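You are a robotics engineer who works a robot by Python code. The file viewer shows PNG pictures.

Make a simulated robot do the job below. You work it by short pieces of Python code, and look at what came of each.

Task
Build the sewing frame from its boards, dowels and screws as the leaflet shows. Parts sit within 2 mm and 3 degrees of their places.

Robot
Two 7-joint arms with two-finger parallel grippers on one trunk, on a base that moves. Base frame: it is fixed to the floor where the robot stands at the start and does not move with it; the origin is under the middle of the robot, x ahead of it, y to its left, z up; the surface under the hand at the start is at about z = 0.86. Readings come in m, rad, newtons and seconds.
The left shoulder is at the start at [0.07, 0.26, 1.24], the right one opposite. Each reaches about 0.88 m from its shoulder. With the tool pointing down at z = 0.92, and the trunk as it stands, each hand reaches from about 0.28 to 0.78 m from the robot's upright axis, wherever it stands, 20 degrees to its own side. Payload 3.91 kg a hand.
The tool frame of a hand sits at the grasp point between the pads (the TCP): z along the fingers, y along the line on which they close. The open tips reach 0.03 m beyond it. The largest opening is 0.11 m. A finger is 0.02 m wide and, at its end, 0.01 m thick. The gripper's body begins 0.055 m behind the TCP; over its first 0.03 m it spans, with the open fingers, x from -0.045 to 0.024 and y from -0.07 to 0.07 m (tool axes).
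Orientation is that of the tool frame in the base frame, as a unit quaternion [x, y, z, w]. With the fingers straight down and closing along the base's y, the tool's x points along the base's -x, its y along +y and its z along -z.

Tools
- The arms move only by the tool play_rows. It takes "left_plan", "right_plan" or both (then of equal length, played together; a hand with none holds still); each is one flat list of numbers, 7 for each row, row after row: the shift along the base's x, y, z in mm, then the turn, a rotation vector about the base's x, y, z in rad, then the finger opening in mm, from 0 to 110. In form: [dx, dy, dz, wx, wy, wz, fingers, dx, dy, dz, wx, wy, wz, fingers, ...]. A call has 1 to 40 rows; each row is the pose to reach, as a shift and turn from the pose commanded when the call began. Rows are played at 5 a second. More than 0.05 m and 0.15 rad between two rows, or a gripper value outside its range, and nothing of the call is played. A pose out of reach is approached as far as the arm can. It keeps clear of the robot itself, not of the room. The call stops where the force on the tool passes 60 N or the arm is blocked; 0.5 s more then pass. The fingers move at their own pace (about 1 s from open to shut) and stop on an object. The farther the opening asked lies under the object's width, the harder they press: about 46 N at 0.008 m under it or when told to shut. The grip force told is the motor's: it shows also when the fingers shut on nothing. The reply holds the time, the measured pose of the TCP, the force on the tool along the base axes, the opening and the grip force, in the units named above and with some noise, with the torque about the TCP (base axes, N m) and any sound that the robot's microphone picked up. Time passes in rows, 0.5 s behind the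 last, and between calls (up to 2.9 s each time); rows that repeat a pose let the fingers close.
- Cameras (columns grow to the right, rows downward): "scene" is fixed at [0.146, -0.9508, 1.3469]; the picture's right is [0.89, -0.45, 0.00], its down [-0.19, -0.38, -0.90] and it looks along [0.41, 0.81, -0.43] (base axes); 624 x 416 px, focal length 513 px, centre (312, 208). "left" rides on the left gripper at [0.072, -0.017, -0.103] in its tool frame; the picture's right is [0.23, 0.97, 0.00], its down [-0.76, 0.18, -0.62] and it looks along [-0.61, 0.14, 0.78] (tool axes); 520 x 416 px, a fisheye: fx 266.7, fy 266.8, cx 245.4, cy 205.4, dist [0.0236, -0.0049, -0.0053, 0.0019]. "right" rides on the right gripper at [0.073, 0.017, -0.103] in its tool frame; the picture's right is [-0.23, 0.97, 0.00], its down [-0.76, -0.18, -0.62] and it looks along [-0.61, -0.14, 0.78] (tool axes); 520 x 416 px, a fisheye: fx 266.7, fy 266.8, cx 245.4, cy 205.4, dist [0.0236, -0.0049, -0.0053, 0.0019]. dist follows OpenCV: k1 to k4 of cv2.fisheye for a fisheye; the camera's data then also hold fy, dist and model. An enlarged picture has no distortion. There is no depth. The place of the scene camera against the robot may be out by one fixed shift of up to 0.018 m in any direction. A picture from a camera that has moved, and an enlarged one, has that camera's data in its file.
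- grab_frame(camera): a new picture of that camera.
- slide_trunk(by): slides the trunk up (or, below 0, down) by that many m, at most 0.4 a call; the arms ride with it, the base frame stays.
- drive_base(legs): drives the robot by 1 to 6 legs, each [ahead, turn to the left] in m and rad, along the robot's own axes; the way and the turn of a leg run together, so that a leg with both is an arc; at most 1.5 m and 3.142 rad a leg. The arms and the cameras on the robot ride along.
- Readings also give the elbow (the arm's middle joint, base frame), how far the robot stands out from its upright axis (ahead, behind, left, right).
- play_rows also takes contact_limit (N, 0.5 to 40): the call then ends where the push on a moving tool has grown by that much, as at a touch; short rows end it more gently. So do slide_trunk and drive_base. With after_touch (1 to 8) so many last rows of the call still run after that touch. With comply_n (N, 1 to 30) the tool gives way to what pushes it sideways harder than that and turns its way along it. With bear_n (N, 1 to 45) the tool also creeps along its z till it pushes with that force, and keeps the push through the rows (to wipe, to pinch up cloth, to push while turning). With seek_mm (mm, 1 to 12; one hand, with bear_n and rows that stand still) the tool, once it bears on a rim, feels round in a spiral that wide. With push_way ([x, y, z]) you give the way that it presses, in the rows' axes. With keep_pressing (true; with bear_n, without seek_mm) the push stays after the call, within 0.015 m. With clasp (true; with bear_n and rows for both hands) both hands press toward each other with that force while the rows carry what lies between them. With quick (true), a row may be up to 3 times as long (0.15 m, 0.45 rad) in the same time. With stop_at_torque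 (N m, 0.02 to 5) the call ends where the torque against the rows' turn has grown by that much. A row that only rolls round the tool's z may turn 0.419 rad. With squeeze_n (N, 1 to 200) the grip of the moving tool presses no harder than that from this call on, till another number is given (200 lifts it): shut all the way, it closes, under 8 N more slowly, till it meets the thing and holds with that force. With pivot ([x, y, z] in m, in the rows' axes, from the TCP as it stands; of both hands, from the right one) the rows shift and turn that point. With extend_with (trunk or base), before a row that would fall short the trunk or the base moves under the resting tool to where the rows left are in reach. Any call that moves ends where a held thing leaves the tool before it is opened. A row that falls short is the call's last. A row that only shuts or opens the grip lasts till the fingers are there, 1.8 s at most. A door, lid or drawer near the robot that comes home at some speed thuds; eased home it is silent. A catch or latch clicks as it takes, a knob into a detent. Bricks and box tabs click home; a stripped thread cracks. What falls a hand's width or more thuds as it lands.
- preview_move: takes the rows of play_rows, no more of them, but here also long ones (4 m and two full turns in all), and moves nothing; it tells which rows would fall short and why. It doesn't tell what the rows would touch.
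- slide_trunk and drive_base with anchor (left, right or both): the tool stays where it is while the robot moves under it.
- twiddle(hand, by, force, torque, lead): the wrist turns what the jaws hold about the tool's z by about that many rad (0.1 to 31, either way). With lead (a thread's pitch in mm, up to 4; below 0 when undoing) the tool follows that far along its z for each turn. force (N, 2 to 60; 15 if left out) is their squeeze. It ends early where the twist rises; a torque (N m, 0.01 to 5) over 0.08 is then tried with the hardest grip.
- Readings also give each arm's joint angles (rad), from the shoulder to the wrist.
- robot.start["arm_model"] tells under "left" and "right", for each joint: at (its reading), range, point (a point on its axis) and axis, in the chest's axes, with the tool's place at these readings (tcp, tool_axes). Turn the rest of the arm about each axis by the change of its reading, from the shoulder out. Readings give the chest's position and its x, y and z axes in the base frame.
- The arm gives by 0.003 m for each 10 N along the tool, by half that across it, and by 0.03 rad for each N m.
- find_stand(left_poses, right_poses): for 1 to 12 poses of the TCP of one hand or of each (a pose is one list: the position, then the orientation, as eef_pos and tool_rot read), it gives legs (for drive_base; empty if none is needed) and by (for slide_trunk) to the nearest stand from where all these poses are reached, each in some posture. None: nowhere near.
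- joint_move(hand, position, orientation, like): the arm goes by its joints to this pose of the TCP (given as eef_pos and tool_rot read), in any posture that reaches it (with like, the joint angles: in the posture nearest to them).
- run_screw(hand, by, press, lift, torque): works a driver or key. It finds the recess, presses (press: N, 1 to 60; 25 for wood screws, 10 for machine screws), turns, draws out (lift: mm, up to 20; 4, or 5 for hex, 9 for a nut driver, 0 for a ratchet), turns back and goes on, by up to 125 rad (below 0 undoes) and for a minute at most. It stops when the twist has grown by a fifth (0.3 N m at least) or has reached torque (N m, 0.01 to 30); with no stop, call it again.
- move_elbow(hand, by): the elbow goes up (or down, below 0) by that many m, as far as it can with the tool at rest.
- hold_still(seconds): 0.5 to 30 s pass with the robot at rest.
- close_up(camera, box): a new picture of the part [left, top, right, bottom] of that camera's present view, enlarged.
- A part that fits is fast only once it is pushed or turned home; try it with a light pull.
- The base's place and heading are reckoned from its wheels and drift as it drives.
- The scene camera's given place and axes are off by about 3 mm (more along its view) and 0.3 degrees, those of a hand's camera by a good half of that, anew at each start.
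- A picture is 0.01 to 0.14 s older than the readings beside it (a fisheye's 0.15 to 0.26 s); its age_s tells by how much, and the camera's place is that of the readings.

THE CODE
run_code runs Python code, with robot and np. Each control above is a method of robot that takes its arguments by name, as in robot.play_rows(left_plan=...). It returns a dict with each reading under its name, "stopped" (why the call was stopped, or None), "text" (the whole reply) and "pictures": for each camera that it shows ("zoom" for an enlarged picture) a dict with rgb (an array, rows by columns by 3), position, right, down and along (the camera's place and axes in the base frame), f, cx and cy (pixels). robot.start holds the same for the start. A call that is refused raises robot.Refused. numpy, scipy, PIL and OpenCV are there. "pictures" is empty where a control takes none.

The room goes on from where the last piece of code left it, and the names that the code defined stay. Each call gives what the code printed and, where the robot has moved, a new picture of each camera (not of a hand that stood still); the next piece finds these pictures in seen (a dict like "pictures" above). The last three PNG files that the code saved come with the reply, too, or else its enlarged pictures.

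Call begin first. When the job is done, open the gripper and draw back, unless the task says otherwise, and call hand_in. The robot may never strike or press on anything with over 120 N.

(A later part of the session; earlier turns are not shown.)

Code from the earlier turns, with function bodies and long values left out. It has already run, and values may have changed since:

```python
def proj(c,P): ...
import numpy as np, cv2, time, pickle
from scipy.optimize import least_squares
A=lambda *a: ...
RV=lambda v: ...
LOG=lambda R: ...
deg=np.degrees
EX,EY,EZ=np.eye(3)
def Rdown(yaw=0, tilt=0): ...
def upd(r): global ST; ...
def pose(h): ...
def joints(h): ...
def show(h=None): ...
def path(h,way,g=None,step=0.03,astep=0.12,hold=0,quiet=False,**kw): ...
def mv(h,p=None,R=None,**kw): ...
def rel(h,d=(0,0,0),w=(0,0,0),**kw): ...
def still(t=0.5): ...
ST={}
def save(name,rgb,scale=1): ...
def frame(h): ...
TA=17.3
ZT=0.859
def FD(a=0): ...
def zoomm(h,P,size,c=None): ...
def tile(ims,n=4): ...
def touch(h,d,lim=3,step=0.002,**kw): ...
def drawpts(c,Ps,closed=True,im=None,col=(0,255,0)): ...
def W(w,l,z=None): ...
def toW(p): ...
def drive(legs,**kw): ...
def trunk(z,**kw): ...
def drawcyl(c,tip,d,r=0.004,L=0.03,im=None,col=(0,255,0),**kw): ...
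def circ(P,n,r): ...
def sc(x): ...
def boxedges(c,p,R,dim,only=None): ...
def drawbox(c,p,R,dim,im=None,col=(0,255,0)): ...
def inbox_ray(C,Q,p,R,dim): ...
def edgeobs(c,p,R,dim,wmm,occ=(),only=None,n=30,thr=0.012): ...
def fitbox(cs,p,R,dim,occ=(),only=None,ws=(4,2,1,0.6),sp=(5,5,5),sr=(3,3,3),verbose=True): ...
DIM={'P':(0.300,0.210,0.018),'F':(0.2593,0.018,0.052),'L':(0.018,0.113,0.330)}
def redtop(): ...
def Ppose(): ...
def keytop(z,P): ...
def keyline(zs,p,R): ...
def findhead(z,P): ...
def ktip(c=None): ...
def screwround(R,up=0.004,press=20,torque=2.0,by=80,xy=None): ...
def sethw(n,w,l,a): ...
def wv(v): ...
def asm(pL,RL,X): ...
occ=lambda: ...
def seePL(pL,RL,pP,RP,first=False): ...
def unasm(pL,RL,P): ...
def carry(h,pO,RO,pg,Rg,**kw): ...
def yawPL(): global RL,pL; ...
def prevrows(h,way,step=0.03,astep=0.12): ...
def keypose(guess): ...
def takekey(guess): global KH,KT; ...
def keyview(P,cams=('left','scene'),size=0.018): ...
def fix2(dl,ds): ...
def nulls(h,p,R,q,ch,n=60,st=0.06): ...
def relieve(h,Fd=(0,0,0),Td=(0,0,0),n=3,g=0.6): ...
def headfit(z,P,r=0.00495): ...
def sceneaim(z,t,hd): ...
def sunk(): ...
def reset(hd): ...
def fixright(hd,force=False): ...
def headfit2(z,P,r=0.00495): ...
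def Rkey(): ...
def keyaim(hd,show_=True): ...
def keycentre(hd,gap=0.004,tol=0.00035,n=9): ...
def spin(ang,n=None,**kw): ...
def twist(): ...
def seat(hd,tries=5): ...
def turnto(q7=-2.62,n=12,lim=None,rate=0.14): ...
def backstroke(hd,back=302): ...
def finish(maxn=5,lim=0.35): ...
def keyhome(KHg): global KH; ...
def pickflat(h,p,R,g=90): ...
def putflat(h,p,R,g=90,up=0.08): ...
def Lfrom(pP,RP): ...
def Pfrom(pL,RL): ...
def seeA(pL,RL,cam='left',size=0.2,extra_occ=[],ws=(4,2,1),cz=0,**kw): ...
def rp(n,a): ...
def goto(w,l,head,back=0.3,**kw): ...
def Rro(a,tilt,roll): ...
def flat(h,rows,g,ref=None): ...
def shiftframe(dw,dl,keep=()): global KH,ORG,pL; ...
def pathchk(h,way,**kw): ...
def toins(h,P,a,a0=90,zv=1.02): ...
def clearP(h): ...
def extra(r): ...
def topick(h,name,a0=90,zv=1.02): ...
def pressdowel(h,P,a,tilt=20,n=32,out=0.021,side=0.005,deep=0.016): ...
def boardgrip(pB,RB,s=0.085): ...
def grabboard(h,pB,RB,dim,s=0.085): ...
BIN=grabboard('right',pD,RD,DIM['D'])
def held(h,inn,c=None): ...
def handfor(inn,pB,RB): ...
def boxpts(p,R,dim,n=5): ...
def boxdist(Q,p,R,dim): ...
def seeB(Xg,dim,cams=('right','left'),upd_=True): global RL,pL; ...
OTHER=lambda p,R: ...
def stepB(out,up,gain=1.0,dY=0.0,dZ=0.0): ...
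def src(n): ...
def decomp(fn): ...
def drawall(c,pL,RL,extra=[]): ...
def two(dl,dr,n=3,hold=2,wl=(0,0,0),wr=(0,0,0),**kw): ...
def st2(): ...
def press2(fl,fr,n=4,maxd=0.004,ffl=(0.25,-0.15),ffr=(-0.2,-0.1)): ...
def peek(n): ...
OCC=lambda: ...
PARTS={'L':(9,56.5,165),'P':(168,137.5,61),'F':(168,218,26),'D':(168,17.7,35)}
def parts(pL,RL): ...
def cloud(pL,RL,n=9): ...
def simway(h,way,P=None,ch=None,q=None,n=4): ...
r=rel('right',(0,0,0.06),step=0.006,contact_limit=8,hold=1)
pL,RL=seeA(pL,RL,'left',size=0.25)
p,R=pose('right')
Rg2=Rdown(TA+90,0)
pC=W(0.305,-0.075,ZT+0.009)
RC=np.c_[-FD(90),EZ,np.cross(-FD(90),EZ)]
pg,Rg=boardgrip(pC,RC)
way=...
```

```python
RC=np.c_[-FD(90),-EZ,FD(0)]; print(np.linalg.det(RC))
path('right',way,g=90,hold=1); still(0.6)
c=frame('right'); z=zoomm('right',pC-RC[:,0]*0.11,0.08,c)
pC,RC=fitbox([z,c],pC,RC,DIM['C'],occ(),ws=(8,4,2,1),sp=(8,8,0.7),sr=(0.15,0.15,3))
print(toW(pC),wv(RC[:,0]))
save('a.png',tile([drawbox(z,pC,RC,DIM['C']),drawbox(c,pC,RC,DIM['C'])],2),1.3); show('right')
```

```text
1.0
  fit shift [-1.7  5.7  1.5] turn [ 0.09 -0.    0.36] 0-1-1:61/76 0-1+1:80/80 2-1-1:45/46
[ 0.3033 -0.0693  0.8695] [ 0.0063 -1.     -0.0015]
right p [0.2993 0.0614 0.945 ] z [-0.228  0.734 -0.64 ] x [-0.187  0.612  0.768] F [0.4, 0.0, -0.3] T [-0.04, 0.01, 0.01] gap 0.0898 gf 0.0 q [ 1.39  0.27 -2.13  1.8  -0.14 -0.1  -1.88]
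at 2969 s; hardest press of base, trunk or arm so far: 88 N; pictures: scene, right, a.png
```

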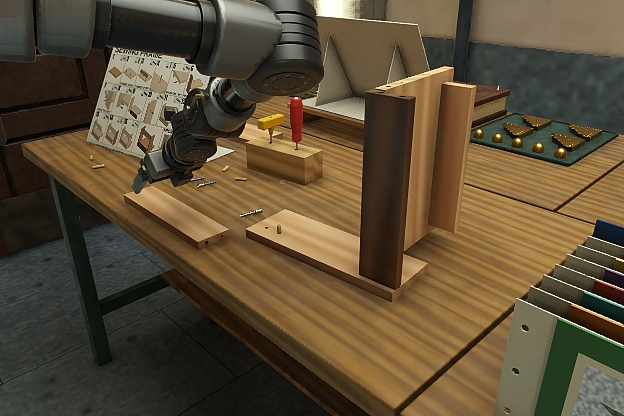

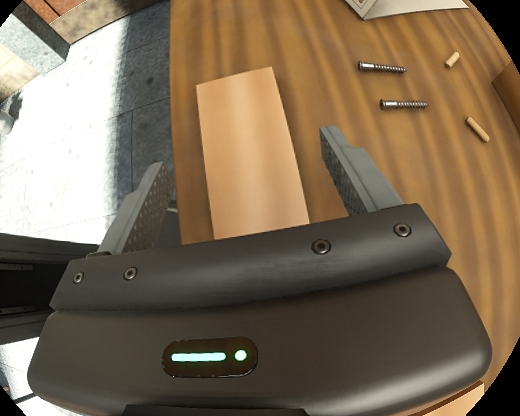

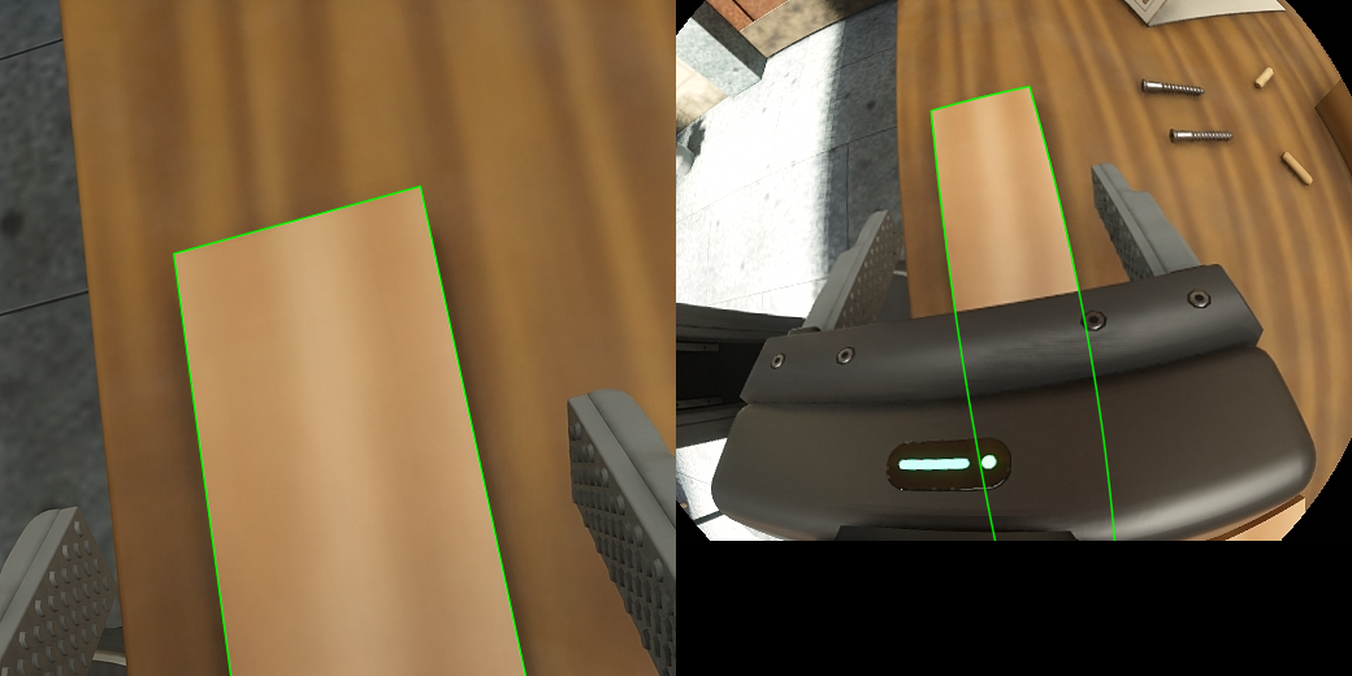

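```python
BIN=grabboard('right',pC,RC,DIM['C']); print(BIN); show('right')
```

```text
corner 0.8599 gap 0.0701 [-0.6, 0.9, -0.7]
  fit shift [-0.9  0.4 -1. ] turn [-0.07 -0.02  0.33] 0-1-1:44/44 0-1+1:44/44 2-1-1:46/46
   [-0.26, -0.06, -2.74] [0.14, 0.06, -0.03]
(array([-0.0448, -0.0007, -0.0238]), array([[-0.6458, -0.7635,  0.0006],
       [ 0.006 , -0.0042,  1.    ],
       [-0.7635,  0.6458,  0.0073]]))
right p [0.29   0.0838 0.9169] z [-0.233  0.729 -0.643] x [-0.197  0.612  0.766] F [0.2, -0.4, -2.4] T [0.14, 0.06, -0.03] gap 0.0701 gf 45.7 q [ 1.34  0.19 -2.14  1.71 -0.12 -0.1  -1.89]
at 2978 s; hardest press of base, trunk or arm so far: 88 N; pictures: scene, right, a.png, b.png
```

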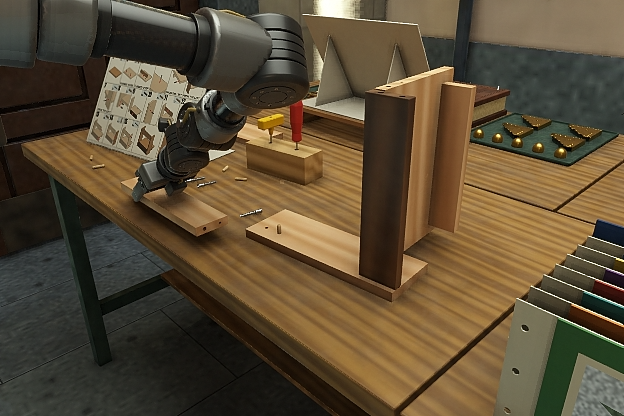

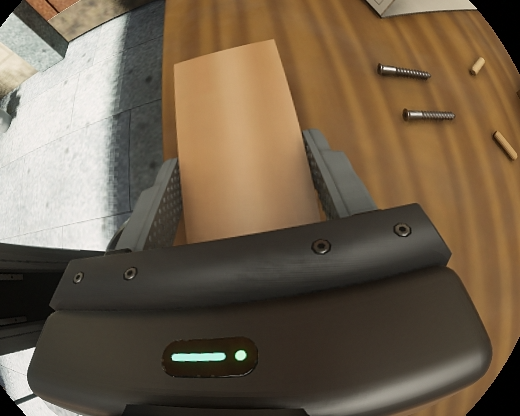

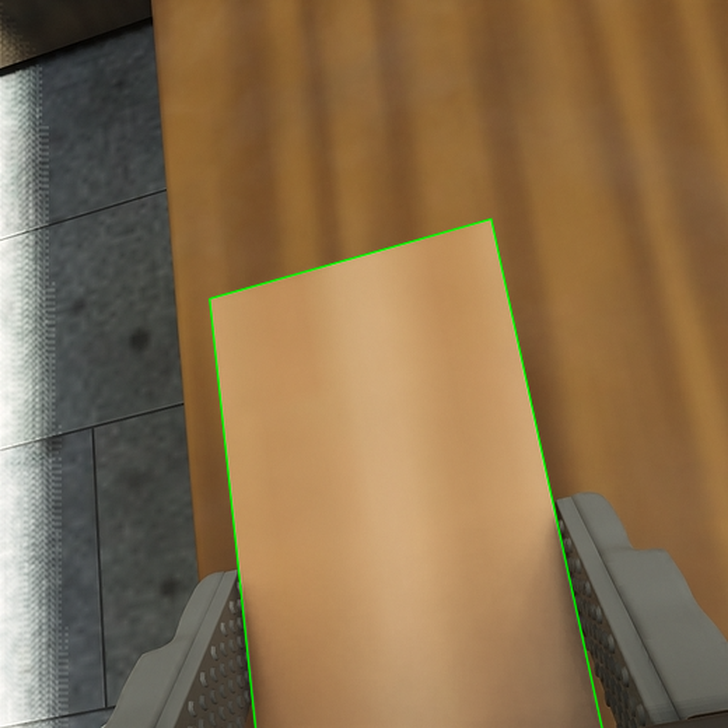

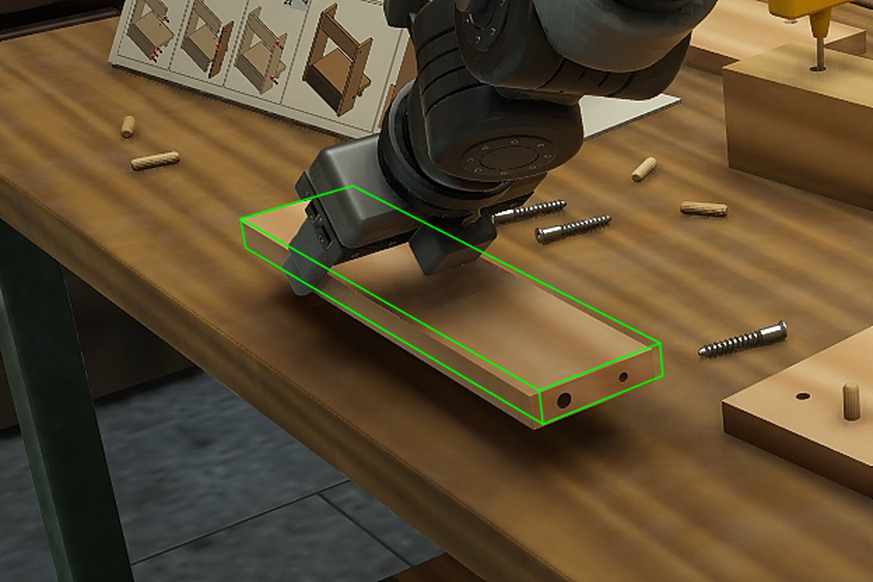

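```python
rel('right',(0,0,0.05),quiet=True)
def flatR(yaw): y_=FD(yaw); return np.c_[EZ,y_,np.cross(EZ,y_)]
mv('left',W(0.45,-0.12,1.33),Rdown(TA-85,25),g=100,hold=1); still(0.6)
cl=frame('left'); z=zoomm('left',asm(pL,RL,(18,56,200)),0.2,cl)
save('a.png',drawall(z,pL,RL),1.5); print(joints('left'))
```

```text
[ 2.133  0.171 -1.714  1.314 -1.173  0.639  1.504]
at 2982 s; hardest press of base, trunk or arm so far: 88 N; pictures: scene, right, left, a.png
```

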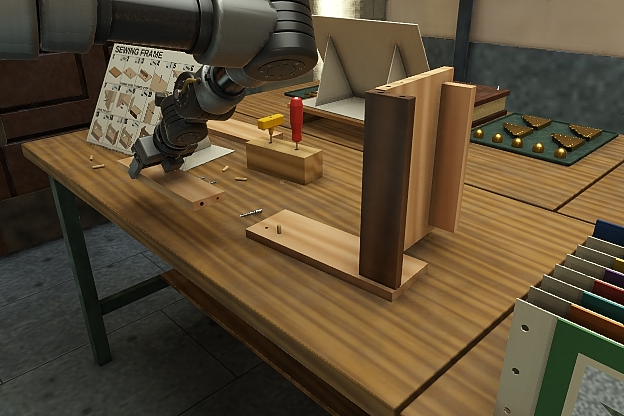

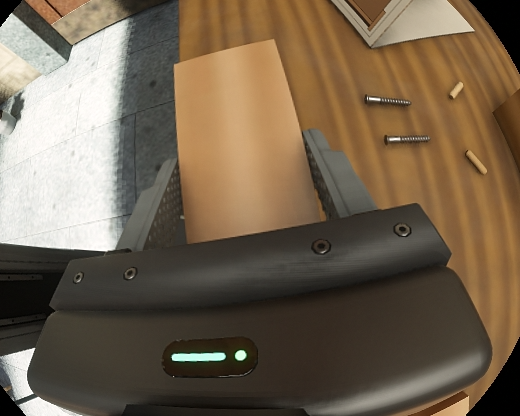

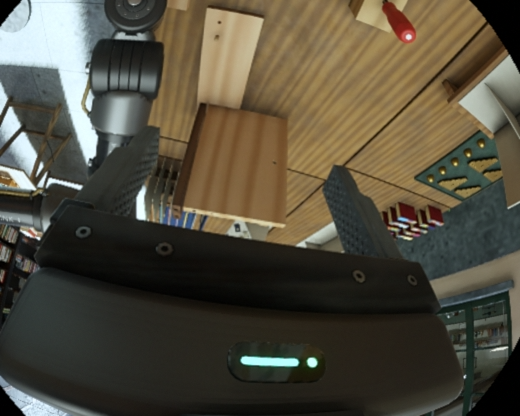

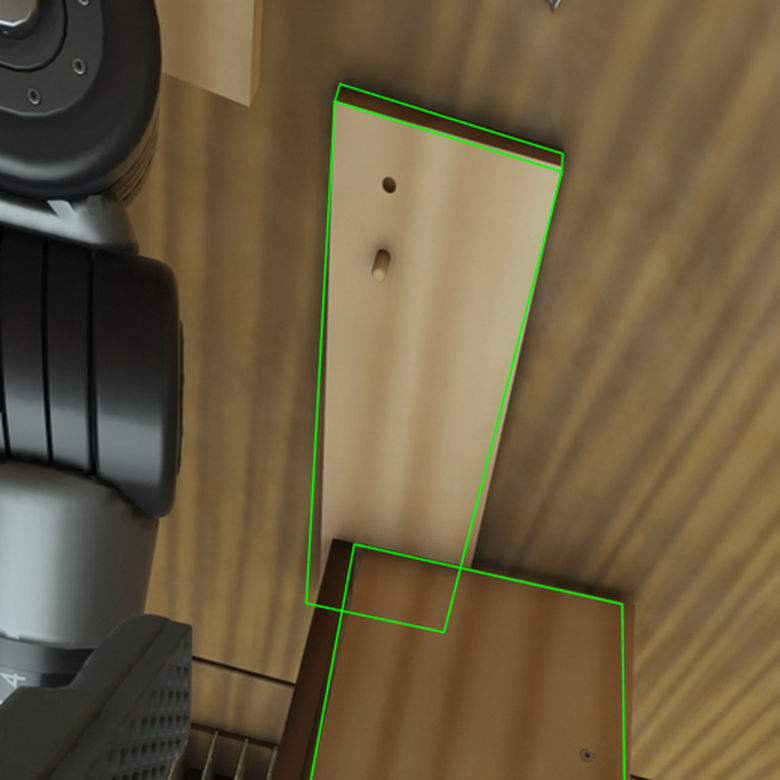

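```python
for n in ['fitbox','boxedges','coarse','zoom','proj','ctool']: peek(n)
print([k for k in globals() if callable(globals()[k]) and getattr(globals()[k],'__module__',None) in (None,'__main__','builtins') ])
```

```text
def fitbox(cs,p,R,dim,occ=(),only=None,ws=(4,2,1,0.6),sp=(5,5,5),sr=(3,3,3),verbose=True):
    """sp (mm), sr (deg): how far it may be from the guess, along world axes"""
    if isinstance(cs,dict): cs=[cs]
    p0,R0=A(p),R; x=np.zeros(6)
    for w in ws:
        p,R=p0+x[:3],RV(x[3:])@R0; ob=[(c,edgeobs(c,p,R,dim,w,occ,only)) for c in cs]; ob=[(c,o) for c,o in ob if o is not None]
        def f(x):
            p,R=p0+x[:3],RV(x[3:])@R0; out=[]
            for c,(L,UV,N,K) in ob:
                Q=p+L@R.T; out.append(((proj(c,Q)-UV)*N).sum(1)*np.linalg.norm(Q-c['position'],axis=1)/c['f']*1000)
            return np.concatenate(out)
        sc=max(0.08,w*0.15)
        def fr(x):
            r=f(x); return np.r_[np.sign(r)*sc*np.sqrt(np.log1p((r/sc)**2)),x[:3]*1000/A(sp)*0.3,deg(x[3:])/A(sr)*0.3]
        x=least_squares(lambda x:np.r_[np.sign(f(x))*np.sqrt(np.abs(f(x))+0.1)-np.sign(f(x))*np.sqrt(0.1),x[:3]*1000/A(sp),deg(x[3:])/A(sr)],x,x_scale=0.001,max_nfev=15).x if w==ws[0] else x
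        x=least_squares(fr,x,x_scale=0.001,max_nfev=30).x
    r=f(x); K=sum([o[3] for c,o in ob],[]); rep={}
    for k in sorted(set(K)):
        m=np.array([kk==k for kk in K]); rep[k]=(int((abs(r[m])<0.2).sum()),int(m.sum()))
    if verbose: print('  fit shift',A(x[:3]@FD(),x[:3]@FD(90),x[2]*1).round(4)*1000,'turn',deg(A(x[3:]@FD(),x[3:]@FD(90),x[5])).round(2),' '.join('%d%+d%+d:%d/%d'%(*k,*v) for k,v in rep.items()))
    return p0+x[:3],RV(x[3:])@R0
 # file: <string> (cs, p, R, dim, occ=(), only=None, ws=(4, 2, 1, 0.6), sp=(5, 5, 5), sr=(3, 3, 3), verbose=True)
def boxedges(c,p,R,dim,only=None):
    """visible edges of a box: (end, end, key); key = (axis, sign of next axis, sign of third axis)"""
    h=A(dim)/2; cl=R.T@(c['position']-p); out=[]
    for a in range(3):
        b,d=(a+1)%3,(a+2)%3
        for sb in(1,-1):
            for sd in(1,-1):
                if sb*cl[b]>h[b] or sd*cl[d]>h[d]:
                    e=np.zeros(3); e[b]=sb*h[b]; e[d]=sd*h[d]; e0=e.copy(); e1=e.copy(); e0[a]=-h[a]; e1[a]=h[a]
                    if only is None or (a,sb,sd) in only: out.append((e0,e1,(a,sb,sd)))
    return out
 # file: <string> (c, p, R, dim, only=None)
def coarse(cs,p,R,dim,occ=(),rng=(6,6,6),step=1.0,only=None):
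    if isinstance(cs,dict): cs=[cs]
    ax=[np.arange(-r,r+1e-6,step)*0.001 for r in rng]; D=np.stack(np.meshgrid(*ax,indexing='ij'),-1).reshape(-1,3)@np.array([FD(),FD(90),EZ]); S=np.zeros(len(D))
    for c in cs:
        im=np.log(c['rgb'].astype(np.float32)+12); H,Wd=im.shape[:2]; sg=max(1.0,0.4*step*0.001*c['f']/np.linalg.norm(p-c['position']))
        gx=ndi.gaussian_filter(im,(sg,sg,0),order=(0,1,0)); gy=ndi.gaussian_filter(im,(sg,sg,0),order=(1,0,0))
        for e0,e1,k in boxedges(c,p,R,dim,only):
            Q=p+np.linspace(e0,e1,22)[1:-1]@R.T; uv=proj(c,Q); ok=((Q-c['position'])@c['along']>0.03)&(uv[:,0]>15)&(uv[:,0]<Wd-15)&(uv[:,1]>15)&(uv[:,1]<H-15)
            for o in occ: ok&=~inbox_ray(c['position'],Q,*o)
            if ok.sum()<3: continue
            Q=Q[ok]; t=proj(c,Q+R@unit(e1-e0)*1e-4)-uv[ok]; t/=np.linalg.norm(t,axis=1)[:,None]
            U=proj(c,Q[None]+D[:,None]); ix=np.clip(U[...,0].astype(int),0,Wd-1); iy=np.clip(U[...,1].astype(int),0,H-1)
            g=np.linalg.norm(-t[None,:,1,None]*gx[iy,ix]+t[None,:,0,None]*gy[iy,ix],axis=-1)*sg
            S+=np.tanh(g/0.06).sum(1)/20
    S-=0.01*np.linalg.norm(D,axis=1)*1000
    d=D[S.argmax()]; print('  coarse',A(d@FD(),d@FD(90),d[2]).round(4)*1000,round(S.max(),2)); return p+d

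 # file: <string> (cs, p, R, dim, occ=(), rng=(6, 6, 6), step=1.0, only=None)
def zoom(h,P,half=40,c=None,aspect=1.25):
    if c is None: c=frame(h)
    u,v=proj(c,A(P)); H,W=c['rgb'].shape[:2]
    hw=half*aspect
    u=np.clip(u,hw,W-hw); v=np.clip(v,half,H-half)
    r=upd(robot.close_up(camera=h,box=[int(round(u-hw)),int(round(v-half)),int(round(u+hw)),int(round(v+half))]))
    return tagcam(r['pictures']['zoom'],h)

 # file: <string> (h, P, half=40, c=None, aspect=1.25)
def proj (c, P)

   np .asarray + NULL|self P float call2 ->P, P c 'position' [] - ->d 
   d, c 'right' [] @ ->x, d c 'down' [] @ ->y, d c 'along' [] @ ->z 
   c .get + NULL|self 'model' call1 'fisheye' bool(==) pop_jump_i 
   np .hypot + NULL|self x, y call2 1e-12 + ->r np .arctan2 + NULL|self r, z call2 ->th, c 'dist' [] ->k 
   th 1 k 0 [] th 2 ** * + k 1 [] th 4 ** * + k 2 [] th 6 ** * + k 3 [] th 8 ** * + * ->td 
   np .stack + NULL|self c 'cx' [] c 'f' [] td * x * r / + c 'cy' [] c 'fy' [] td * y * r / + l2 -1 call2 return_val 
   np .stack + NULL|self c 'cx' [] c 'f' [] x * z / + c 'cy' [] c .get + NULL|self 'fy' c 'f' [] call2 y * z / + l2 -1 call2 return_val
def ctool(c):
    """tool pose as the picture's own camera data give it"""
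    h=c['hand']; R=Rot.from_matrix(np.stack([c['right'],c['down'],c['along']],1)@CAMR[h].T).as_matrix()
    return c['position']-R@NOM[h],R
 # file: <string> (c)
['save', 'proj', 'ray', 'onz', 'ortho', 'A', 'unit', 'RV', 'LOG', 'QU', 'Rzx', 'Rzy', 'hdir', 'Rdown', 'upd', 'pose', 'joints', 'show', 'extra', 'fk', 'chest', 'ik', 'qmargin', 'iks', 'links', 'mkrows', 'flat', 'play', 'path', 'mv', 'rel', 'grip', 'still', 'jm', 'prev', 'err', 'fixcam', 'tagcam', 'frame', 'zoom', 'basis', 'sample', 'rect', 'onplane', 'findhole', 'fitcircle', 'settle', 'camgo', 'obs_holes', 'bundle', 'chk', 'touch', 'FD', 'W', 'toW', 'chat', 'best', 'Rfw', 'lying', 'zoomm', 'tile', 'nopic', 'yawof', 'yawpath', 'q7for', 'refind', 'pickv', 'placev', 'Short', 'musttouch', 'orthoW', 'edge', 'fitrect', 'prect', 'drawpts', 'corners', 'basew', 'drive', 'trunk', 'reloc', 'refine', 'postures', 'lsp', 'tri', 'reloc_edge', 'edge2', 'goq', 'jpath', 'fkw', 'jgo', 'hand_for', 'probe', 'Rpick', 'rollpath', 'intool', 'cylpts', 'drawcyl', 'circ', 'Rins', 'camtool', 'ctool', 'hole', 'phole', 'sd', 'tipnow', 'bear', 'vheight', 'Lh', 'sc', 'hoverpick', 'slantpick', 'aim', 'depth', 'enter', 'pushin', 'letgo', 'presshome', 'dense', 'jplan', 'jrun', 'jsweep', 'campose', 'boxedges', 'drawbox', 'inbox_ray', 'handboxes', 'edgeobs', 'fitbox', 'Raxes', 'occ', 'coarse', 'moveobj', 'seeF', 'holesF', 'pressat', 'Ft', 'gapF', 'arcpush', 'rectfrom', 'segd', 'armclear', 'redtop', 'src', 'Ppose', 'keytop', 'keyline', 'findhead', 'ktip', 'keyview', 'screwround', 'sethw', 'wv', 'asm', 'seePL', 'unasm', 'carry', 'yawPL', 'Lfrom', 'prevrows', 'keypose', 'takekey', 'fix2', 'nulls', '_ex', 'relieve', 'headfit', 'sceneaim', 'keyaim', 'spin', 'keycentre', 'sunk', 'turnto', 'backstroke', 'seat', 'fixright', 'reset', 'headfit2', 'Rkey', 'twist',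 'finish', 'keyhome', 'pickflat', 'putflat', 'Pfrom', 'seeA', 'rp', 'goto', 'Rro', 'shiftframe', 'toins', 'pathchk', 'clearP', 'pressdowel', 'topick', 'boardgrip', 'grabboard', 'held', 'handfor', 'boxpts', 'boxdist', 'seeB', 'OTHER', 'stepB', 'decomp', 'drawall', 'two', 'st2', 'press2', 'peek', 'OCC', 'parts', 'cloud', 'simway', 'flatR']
at 2982 s; hardest press of base, trunk or arm so far: 88 N; pictures: none, as the robot has not moved
```

```python
code='''
def partlist(pL,RL,names=None): return {k:(asm(pL,RL,c),RL,A(DIM[k if k!='R' else 'L'])) for k,c in PARTS.items() if names is None or k in names}
def drawasm(c,pL,RL,im=None,col=(0,255,0),names=None):
    im=np.ascontiguousarray(c['rgb']).copy() if im is None else im; B=partlist(pL,RL)
    for k,(p,R,d) in B.items():
        if names and k not in names: continue
        for e0,e1,_ in boxedges(c,p,R,d):
            Q=p+np.linspace(e0,e1,60)@R.T; ok=(Q-c['position'])@c['along']>0.02
            for k2,(p2,R2,d2) in B.items():
                if k2!=k: ok&=~inbox_ray(c['position'],Q,p2,R2,d2-0.002)
            uv=np.round(np.clip((proj(c,Q)-0.5)*16,-1e6,1e6)).astype(np.int32)
            for i in range(59):
                if ok[i] and ok[i+1]: cv2.line(im,tuple(int(x) for x in uv[i]),tuple(int(x) for x in uv[i+1]),col,1,cv2.LINE_AA,4)
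    return im
def fitasm(cs,pL,RL,occ_=None,names=None,ws=(6,3,1.5,0.7),sp=(5,5,5),sr=(3,3,3),verbose=True):
    if isinstance(cs,dict): cs=[cs]
    occ_=occ() if occ_ is None else occ_
    p0,R0=A(pL),RL; x=np.zeros(6)
    for w in ws:
        p,R=p0+x[:3],RV(x[3:])@R0; B=partlist(p,R); ob=[]
        for c in cs:
            for k,(pb,Rb,d) in B.items():
                if names and k not in names: continue
                o=edgeobs(c,pb,Rb,d,w,list(occ_)+[(b[0],b[1],b[2]-0.002) for k2,b in B.items() if k2!=k],None)
                if o is not None: ob.append((c,o[0]+R.T@(pb-p),o[1],o[2],k))
        def f(x):
            p,R=p0+x[:3],RV(x[3:])@R0; out=[]
            for c,L,UV,N,k in ob:
                Q=p+L@R.T; out.append(((proj(c,Q)-UV)*N).sum(1)*np.linalg.norm(Q-c['position'],axis=1)/c['f']*1000)
            return np.concatenate(out)
        sc=max(0.12,w*0.18)
        def fr(x):
            r=f(x); return np.r_[np.sign(r)*sc*np.sqrt(np.log1p((r/sc)**2)),x[:3]*1000/A(sp)*0.3,deg(x[3:])/A(sr)*0.3]
        if w==ws[0]: x=least_squares(lambda x:np.r_[np.sign(f(x))*(np.sqrt(np.abs(f(x))+0.1)-np.sqrt(0.1)),x[:3]*1000/A(sp),deg(x[3:])/A(sr)],x,x_scale=0.001,max_nfev=15).x
        x=least_squares(fr,x,x_scale=0.001,max_nfev=30).x
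    r=f(x); K=np.concatenate([[k]*len(L) for c,L,UV,N,k in ob]); p,R=p0+x[:3],RV(x[3:])@R0
    if verbose: print('  asm shift',(wv(x[:3])*1000).round(1),'turn',deg(wv(x[3:])).round(2),' '.join('%s:%d/%d'%(k,(abs(r[K==k])<0.35).sum(),(K==k).sum()) for k in sorted(set(K))),'| L',toW(p).round(4),'X',wv(R[:,0]).round(3),'Y',wv(R[:,1]).round(3))
    return p,R
'''
open('lib35.py','w').write(code); exec(code)
c0=asm(pL,RL,(18,56,330)); Rn=flatR(5.7); pn=c0-Rn@A([0.009,0,0.165]); pn[2]=ZT+0.009
z2=zoomm('left',asm(pn,Rn,(160,100,70)),0.2,cl)
pL,RL=fitasm([z,z2],pn,Rn,sr=(0.5,0.5,3))
save('a.png',tile([drawasm(z,pL,RL),drawasm(z2,pL,RL)],2),1.4)
```

```text
asm shift [ 0.3  2.1 -0.8] turn [-0.36 -0.05  0.25] D:202/399 F:4/14 L:328/348 P:548/587 | L [ 0.4352 -0.4018  0.8672] X [-0.001  0.006  1.   ] Y [0.995 0.104 0.   ]
at 2982 s; hardest press of base, trunk or arm so far: 88 N; pictures: a.png
```

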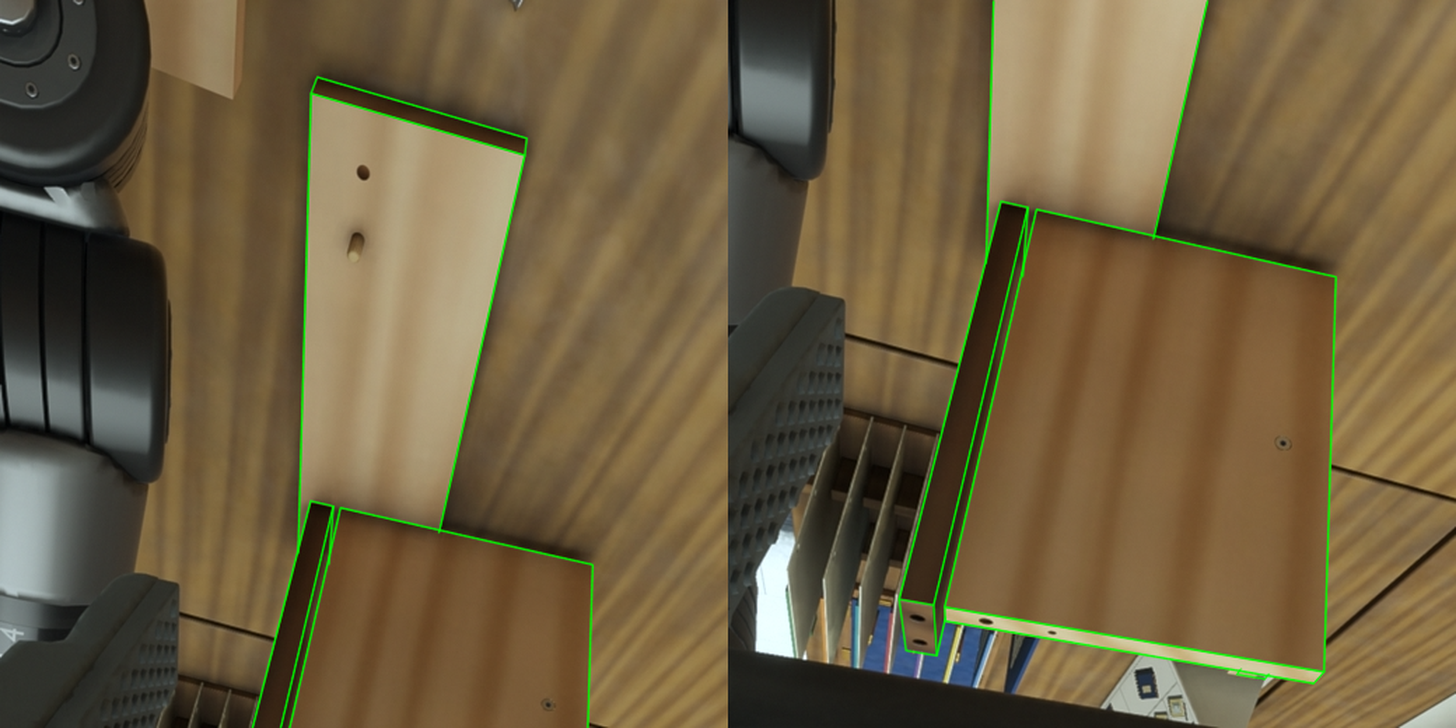

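```python
pt,Rt=handfor(BIN,asm(pL,RL,(168+35,29.7,284)),RL); print(toW(pt))
p,R=pose('right')
way=[(W(0.31,-0.03,1.02),R),(W(0.33,-0.10,1.04),Rro(80,48,-120)),(W(0.32,-0.16,1.04),Rro(65,45,-60)),(W(0.32,-0.24,1.04),Rro(36,42,0)),(pt+EZ*0.02-FD(0)*0.03,Rt),(pt,Rt)]
def simheld(h,way,inn,dim,B,n=5):
    p0,R0=pose(h)
    for p1,R1 in way:
        mz=9;md=9;top=0
        for i in range(1,n+1):
            pp=p0+(p1-p0)*i/n; RR=RV(LOG(R1@R0.T)*i/n)@R0; Q=boxpts(pp+RR@inn[0],RR@inn[1],dim,9)
            mz=min(mz,Q[:,2].min()); md=min([md]+[boxdist(Q,*b) for b in B]); top=max(top,Q[:,2].max())
        e=toW(pp+RR@(inn[0]+inn[1][:,0]*0.15))
        print('   low %.3f top %.3f dist %.3f far end'%(mz,top,md),e.round(3)); p0,R0=p1,R1
simheld('right',way,BIN,DIM['C'],parts(pL,RL))
simway('right',way,cloud(pL,RL))
print(prevrows('right',way+[(pt-EZ*0.05,Rt)]))
```

```text
[ 0.3773 -0.2864  1.0133]
   low 0.951 top 1.011 dist 0.082 far end [ 0.311 -0.227  1.001]
   low 0.971 top 1.109 dist 0.127 far end [ 0.183 -0.227  1.08 ]
   low 0.935 top 1.211 dist 0.107 far end [ 0.188 -0.151  1.188]
   low 0.932 top 1.242 dist 0.063 far end [ 0.33  -0.232  1.238]
   low 0.930 top 1.237 dist 0.055 far end [ 0.366 -0.284  1.23 ]
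   low 0.910 top 1.227 dist 0.035 far end [ 0.396 -0.284  1.21 ]
   [ 0.31 -0.03  1.02] q [ 1.54  0.25 -2.05  1.89 -0.24 -0.1  -1.71] err 0.000 clear 0.077
   [ 0.33 -0.1   1.04] q [ 1.53  0.46 -1.93  2.03 -0.39 -0.2  -0.61] err 0.000 clear 0.088
   [ 0.32 -0.16  1.04] q [ 1.5   0.61 -1.88  2.21 -0.51 -0.46  0.62] err 0.000 clear 0.097
   [ 0.32 -0.24  1.04] q [ 1.6   0.64 -1.99  2.39 -0.71 -0.84  2.27] err 0.000 clear 0.114
   [ 0.347 -0.286  1.033] q [ 1.93  0.34 -2.54  2.34 -0.54 -0.95  2.97] err 0.019 clear 0.141
   [ 0.377 -0.286  1.013] q [ 1.89  0.3  -2.54  2.22 -0.54 -0.89  2.97] err 0.017 clear 0.156
every row is in reach
at 2982 s; hardest press of base, trunk or arm so far: 88 N; pictures: scene
```

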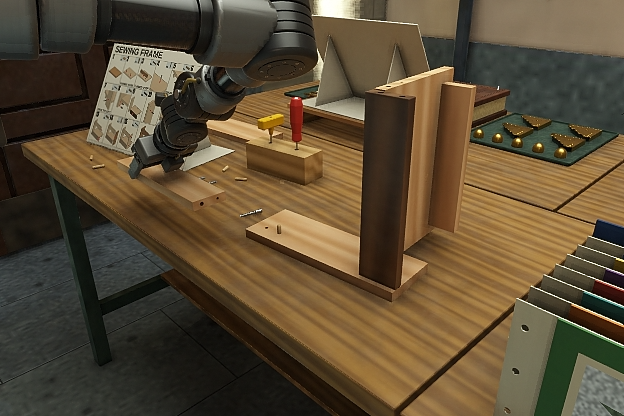

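```python
mv('left',W(0.48,0.08,1.38),Rdown(TA-85,30),g=100,quiet=True)
path('right',way[:4],hold=1); show('right')
t=prevrows('right',way[4:]+[(pt-EZ*0.05,Rt)]); print(t)
if t.startswith('every'): path('right',way[4:],hold=1,step=0.015)
still(0.6); show('right')
```

```text
right p [ 0.3727 -0.1206  1.0392] z [ 0.393  0.539 -0.745] x [-0.44  -0.602 -0.667] F [-0.4, -1.1, -2.4] T [-0.01, 0.02, -0.02] gap 0.0701 gf 45.7 q [ 1.64  0.64 -2.02  2.39 -0.7  -0.83  2.28]
right hand would fall short: row 4, 5, 6, 7, 8 (row 4: joint 3, 7 at its end (1 is at the shoulder); short by 0.003 m and 0.052 rad; another posture of the arm reaches the last pose; with extend_with the robot looks for a place from which the rows are in reach)
right p [ 0.3727 -0.1203  1.0392] z [ 0.393  0.539 -0.745] x [-0.44  -0.602 -0.667] F [-0.8, -0.3, -2.6] T [-0.04, 0.05, 0.01] gap 0.0701 gf 45.9 q [ 1.64  0.64 -2.02  2.39 -0.7  -0.83  2.28]
at 2992 s; hardest press of base, trunk or arm so far: 88 N; pictures: scene, right, left
```

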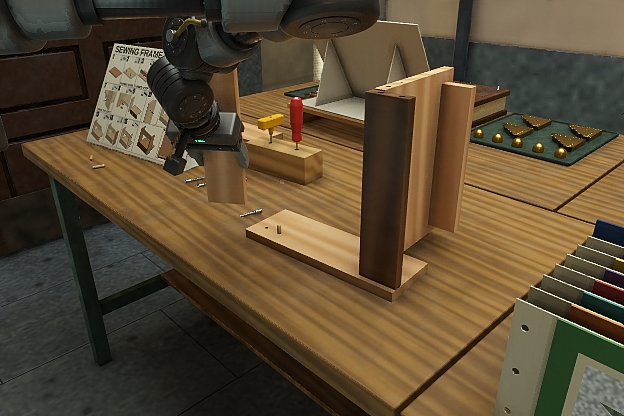

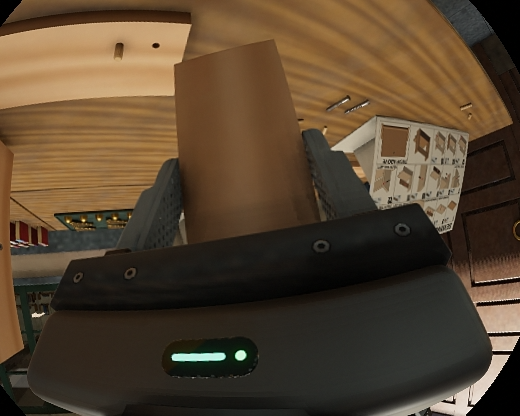

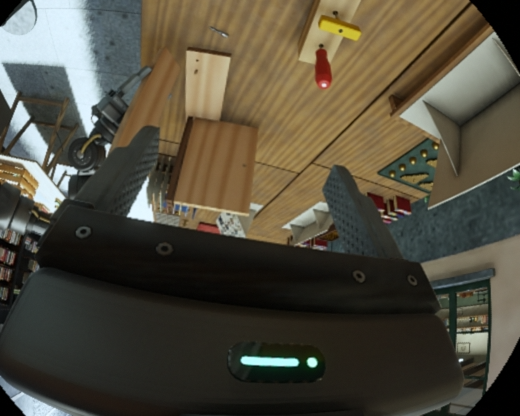

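```python
trunk(1.39,anchor='both')
r=upd(robot.move_elbow(hand='right',by=-0.12)); show('right'); print(toW(A(ST['right_elbow'])))
t=prevrows('right',way[4:]+[(pt-EZ*0.05,Rt)]); print(t)
simway('right',way[4:]+[(pt-EZ*0.05,Rt)],cloud(pL,RL))
if t.startswith('every'): path('right',way[4:],hold=1,step=0.015)
still(0.6); show('right')
```

```text
trunk  1.3882
right p [ 0.3726 -0.1206  1.0387] z [ 0.395  0.541 -0.742] x [-0.44  -0.598 -0.67 ] F [0.0, -0.3, -2.5] T [-0.03, 0.04, 0.0] gap 0.0701 gf 45.5 q [ 0.83  0.72 -1.21  2.26 -0.96 -0.91  1.8 ]
[ 0.1533 -0.5928  1.192 ]
every row is in reach
   [ 0.347 -0.286  1.033] q [ 1.19  0.55 -1.62  2.2  -1.44 -1.11  2.97] err 0.002 clear 0.114
   [ 0.377 -0.286  1.013] q [ 1.12  0.6  -1.57  2.07 -1.13 -1.1   2.58] err 0.000 clear 0.111
   [ 0.377 -0.286  0.963] q [ 1.03  0.64 -1.67  1.97 -0.64 -1.12  2.16] err 0.000 clear 0.11
right p [ 0.4409 -0.1447  1.0132] z [ 0.593  0.255 -0.764] x [-0.698 -0.309 -0.646] F [0.6, -0.2, -2.7] T [-0.04, 0.03, -0.04] gap 0.0701 gf 45.8 q [ 1.12  0.59 -1.57  2.07 -1.15 -1.11  2.59]
at 2998 s; hardest press of base, trunk or arm so far: 88 N; pictures: scene, right
```

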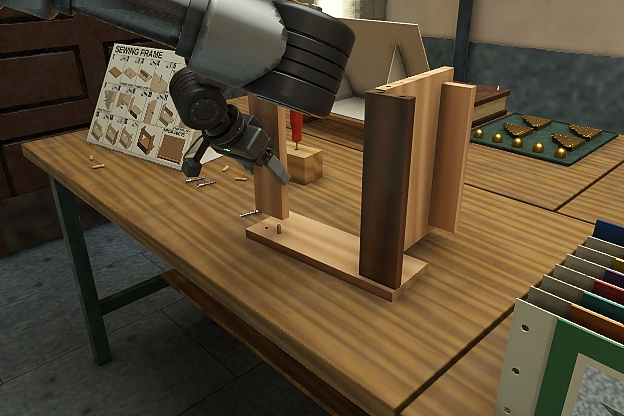

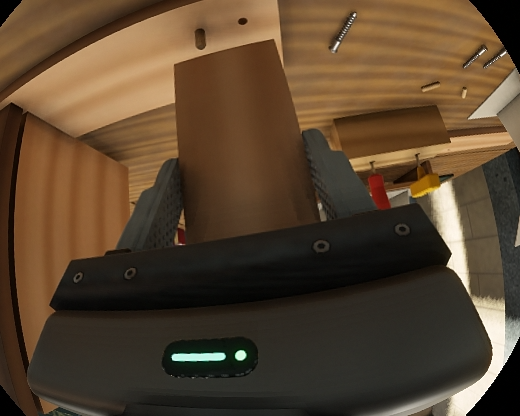

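```python
Rl_=Rdown(TA-84,30); pl_=asm(pL,RL,(130,29.7,440))
print(toW(pl_))
way=[(W(0.38,-0.05,1.2),Rl_),(pl_,Rl_)]
t=prevrows('left',way); print(t); simway('left',way)
assert t.startswith('every')
path('left',way,g=100,hold=1); still(0.6)
OTHER=lambda pl,Rl:[(asm(pl,Rl,(168,17.7,35)),Rl,DIM['D'])]
SEEN={}
XC=(168,29.7,284)
out=seeB(XC,DIM['C'])
```

```text
[ 0.38   -0.1303  0.9864]
every row is in reach
   [ 0.38 -0.05  1.2 ] q [ 1.81  0.52 -1.8   1.98 -0.86  0.12  1.67] err 0.000 clear 9
   [ 0.38  -0.13   0.986] q [ 1.4   0.26 -1.95  1.62 -0.63 -0.14  1.42] err 0.000 clear 9
  right: end at (up,back,Z) [37.4 -1.  -0. ] turn [ 0.3  -0.18 -0.1 ]
  left: end at (up,back,Z) [35.4  0.1 -1. ] turn [ 0.15 -0.51 -0.04]
at 3003 s; hardest press of base, trunk or arm so far: 88 N; pictures: scene, left, a.png
```

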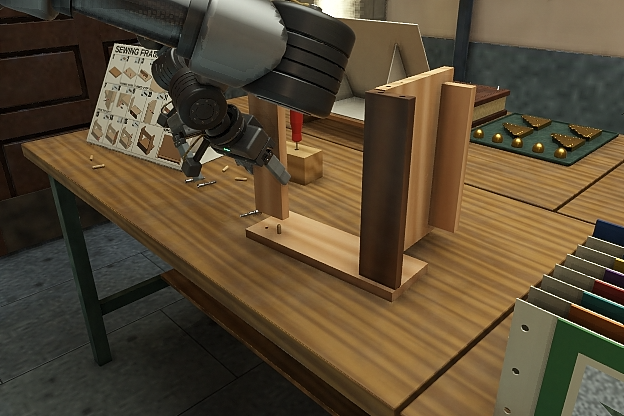

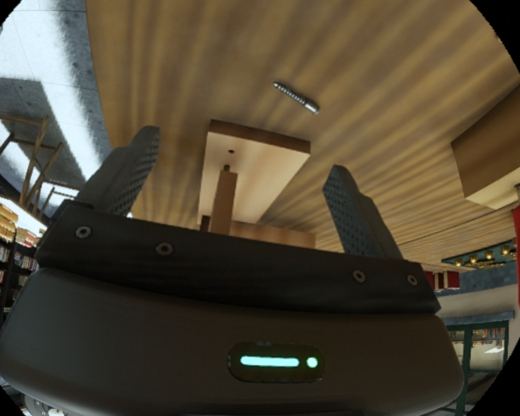

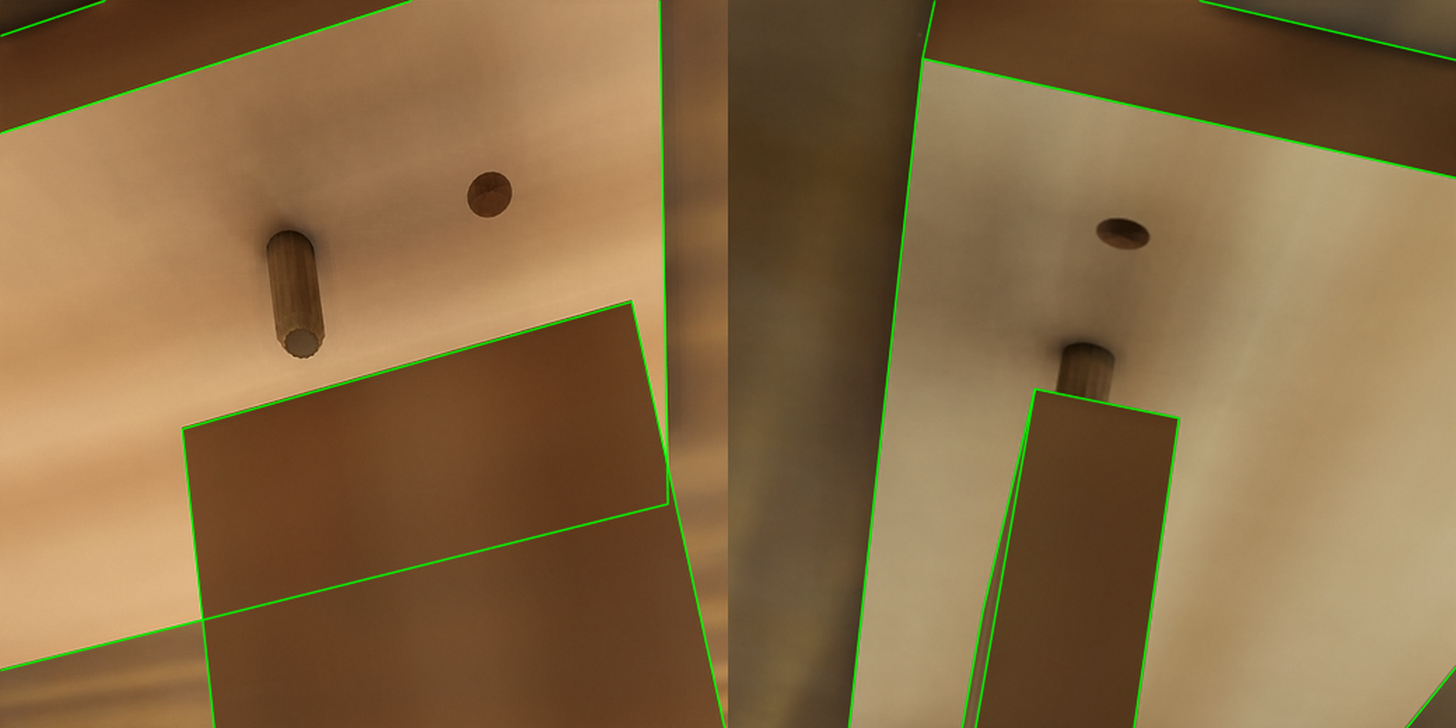

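```python
stepB(out,22); out=seeB(XC,DIM['C'])
ims=[]
for cn in('right','left'):
    pl,Rl=SEEN[cn]; z=zoomm(cn,asm(pl,Rl,(25,29.7,280)),0.03)
    im=drawcyl(z,asm(pl,Rl,(36,29.7,267)),Rl[:,0],0.004,0.018); im=drawpts(z,circ(asm(pl,Rl,(18,29.7,301)),EZ,0.0035),im=im); ims.append(im)
save('b.png',tile(ims,2),1.4)
```

```text
right: end at (up,back,Z) [22.6 -1.   0.1] turn [ 0.29 -0.14 -0.22]
  left: end at (up,back,Z) [20.6  0.  -0.8] turn [ 0.12 -0.39 -0.03]
at 3005 s; hardest press of base, trunk or arm so far: 88 N; pictures: scene, right, a.png, b.png
```

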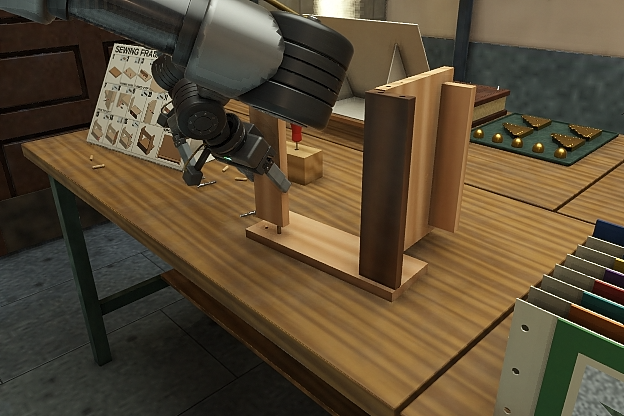

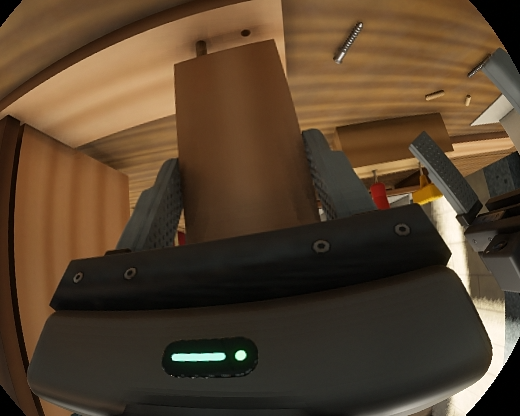

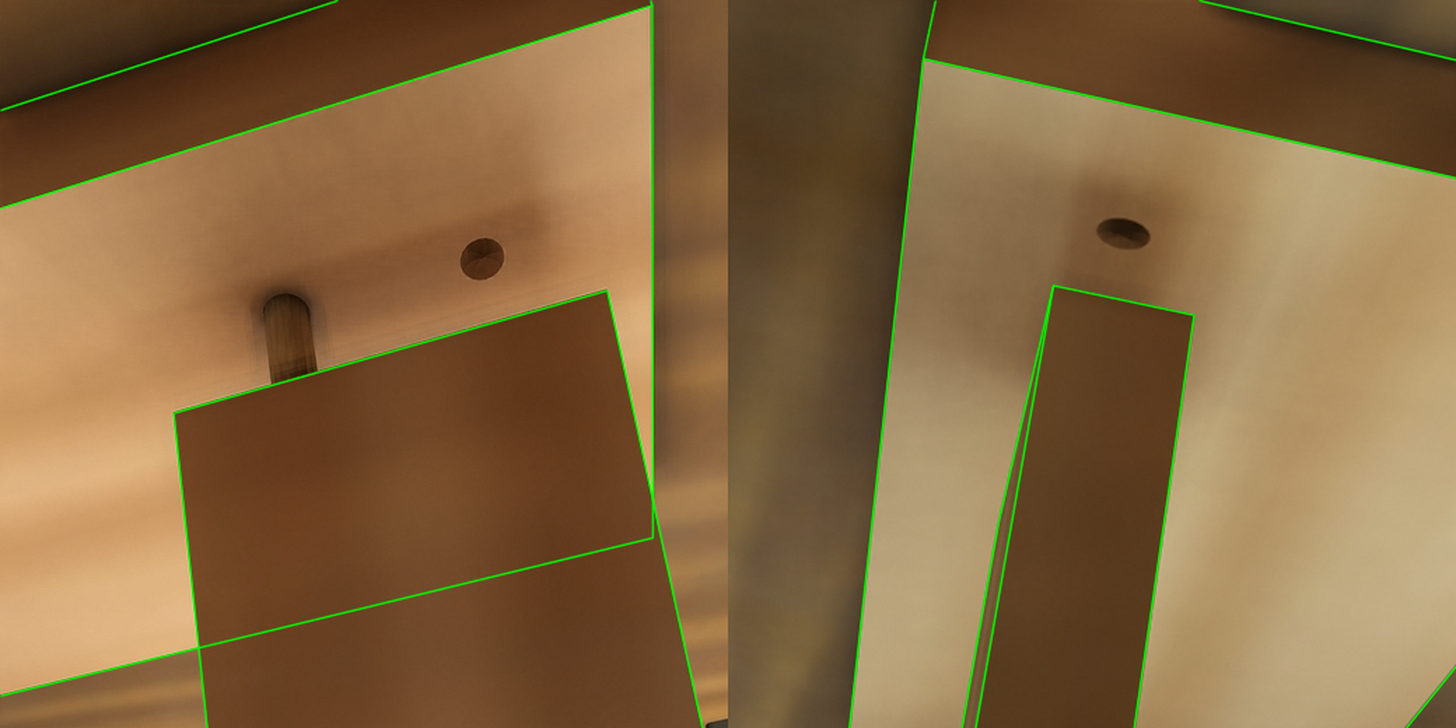

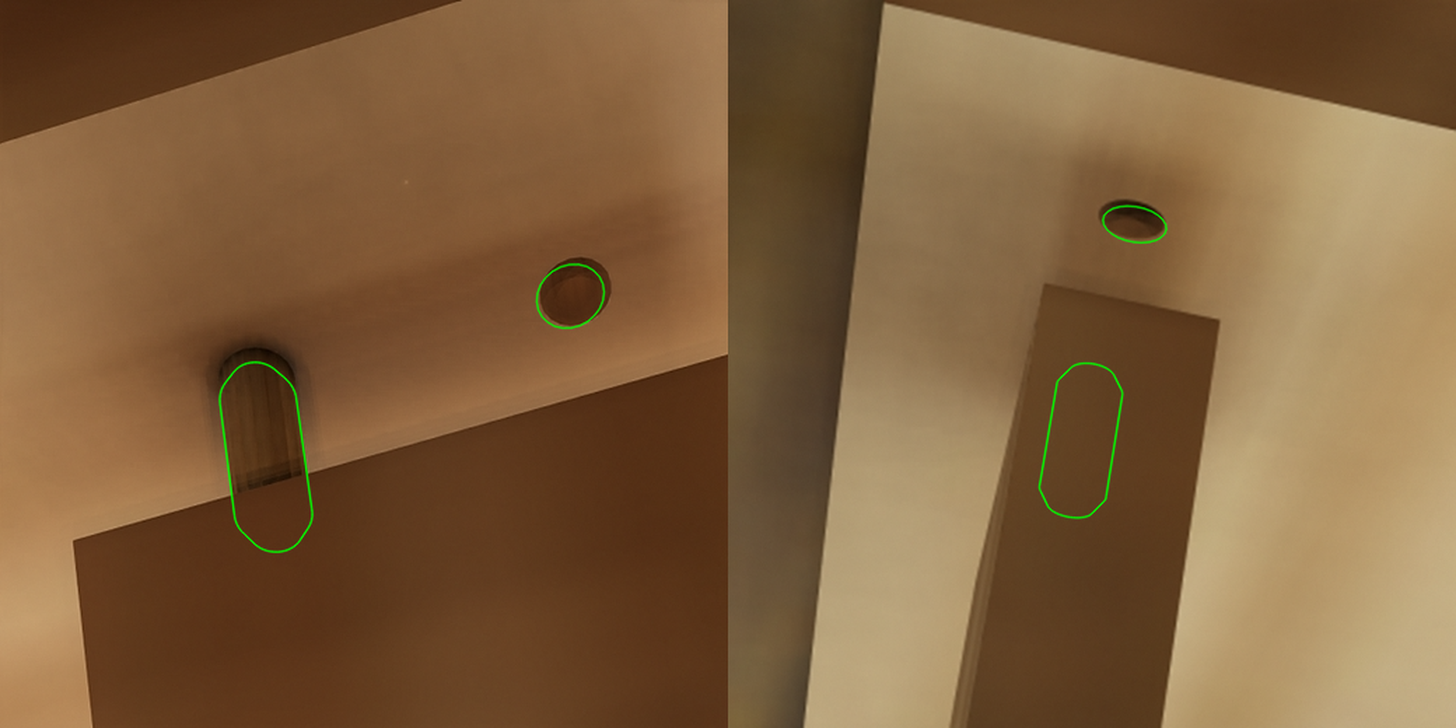

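```python
r=touch('right',(0,0,-0.011),5,step=0.001); print(r['stopped'])
still(0.6); st2(); out=seeB(XC,DIM['C'])
```

```text
stopped in row 11 (right hand): the force on the tool changed by as much as was asked; the commanded pose now lies on the row's line, as far along as the tool got
   l [ 0.3807 -0.1303  0.9879] F [-0.2  0.2  0. ] T [ 0.01 -0.01  0.  ]   r [ 0.3761 -0.2857  0.9919] F [ 0.7  0.9 -3.2] T [0.12 0.02 0.02]
  right: end at (up,back,Z) [14.8 -1.2  0.6] turn [-0.05  0.25 -0.22]
  left: end at (up,back,Z) [13.3 -0.3 -0.3] turn [-0.17 -0.06 -0.14]
at 3008 s; hardest press of base, trunk or arm so far: 88 N; pictures: scene, right, a.png
```

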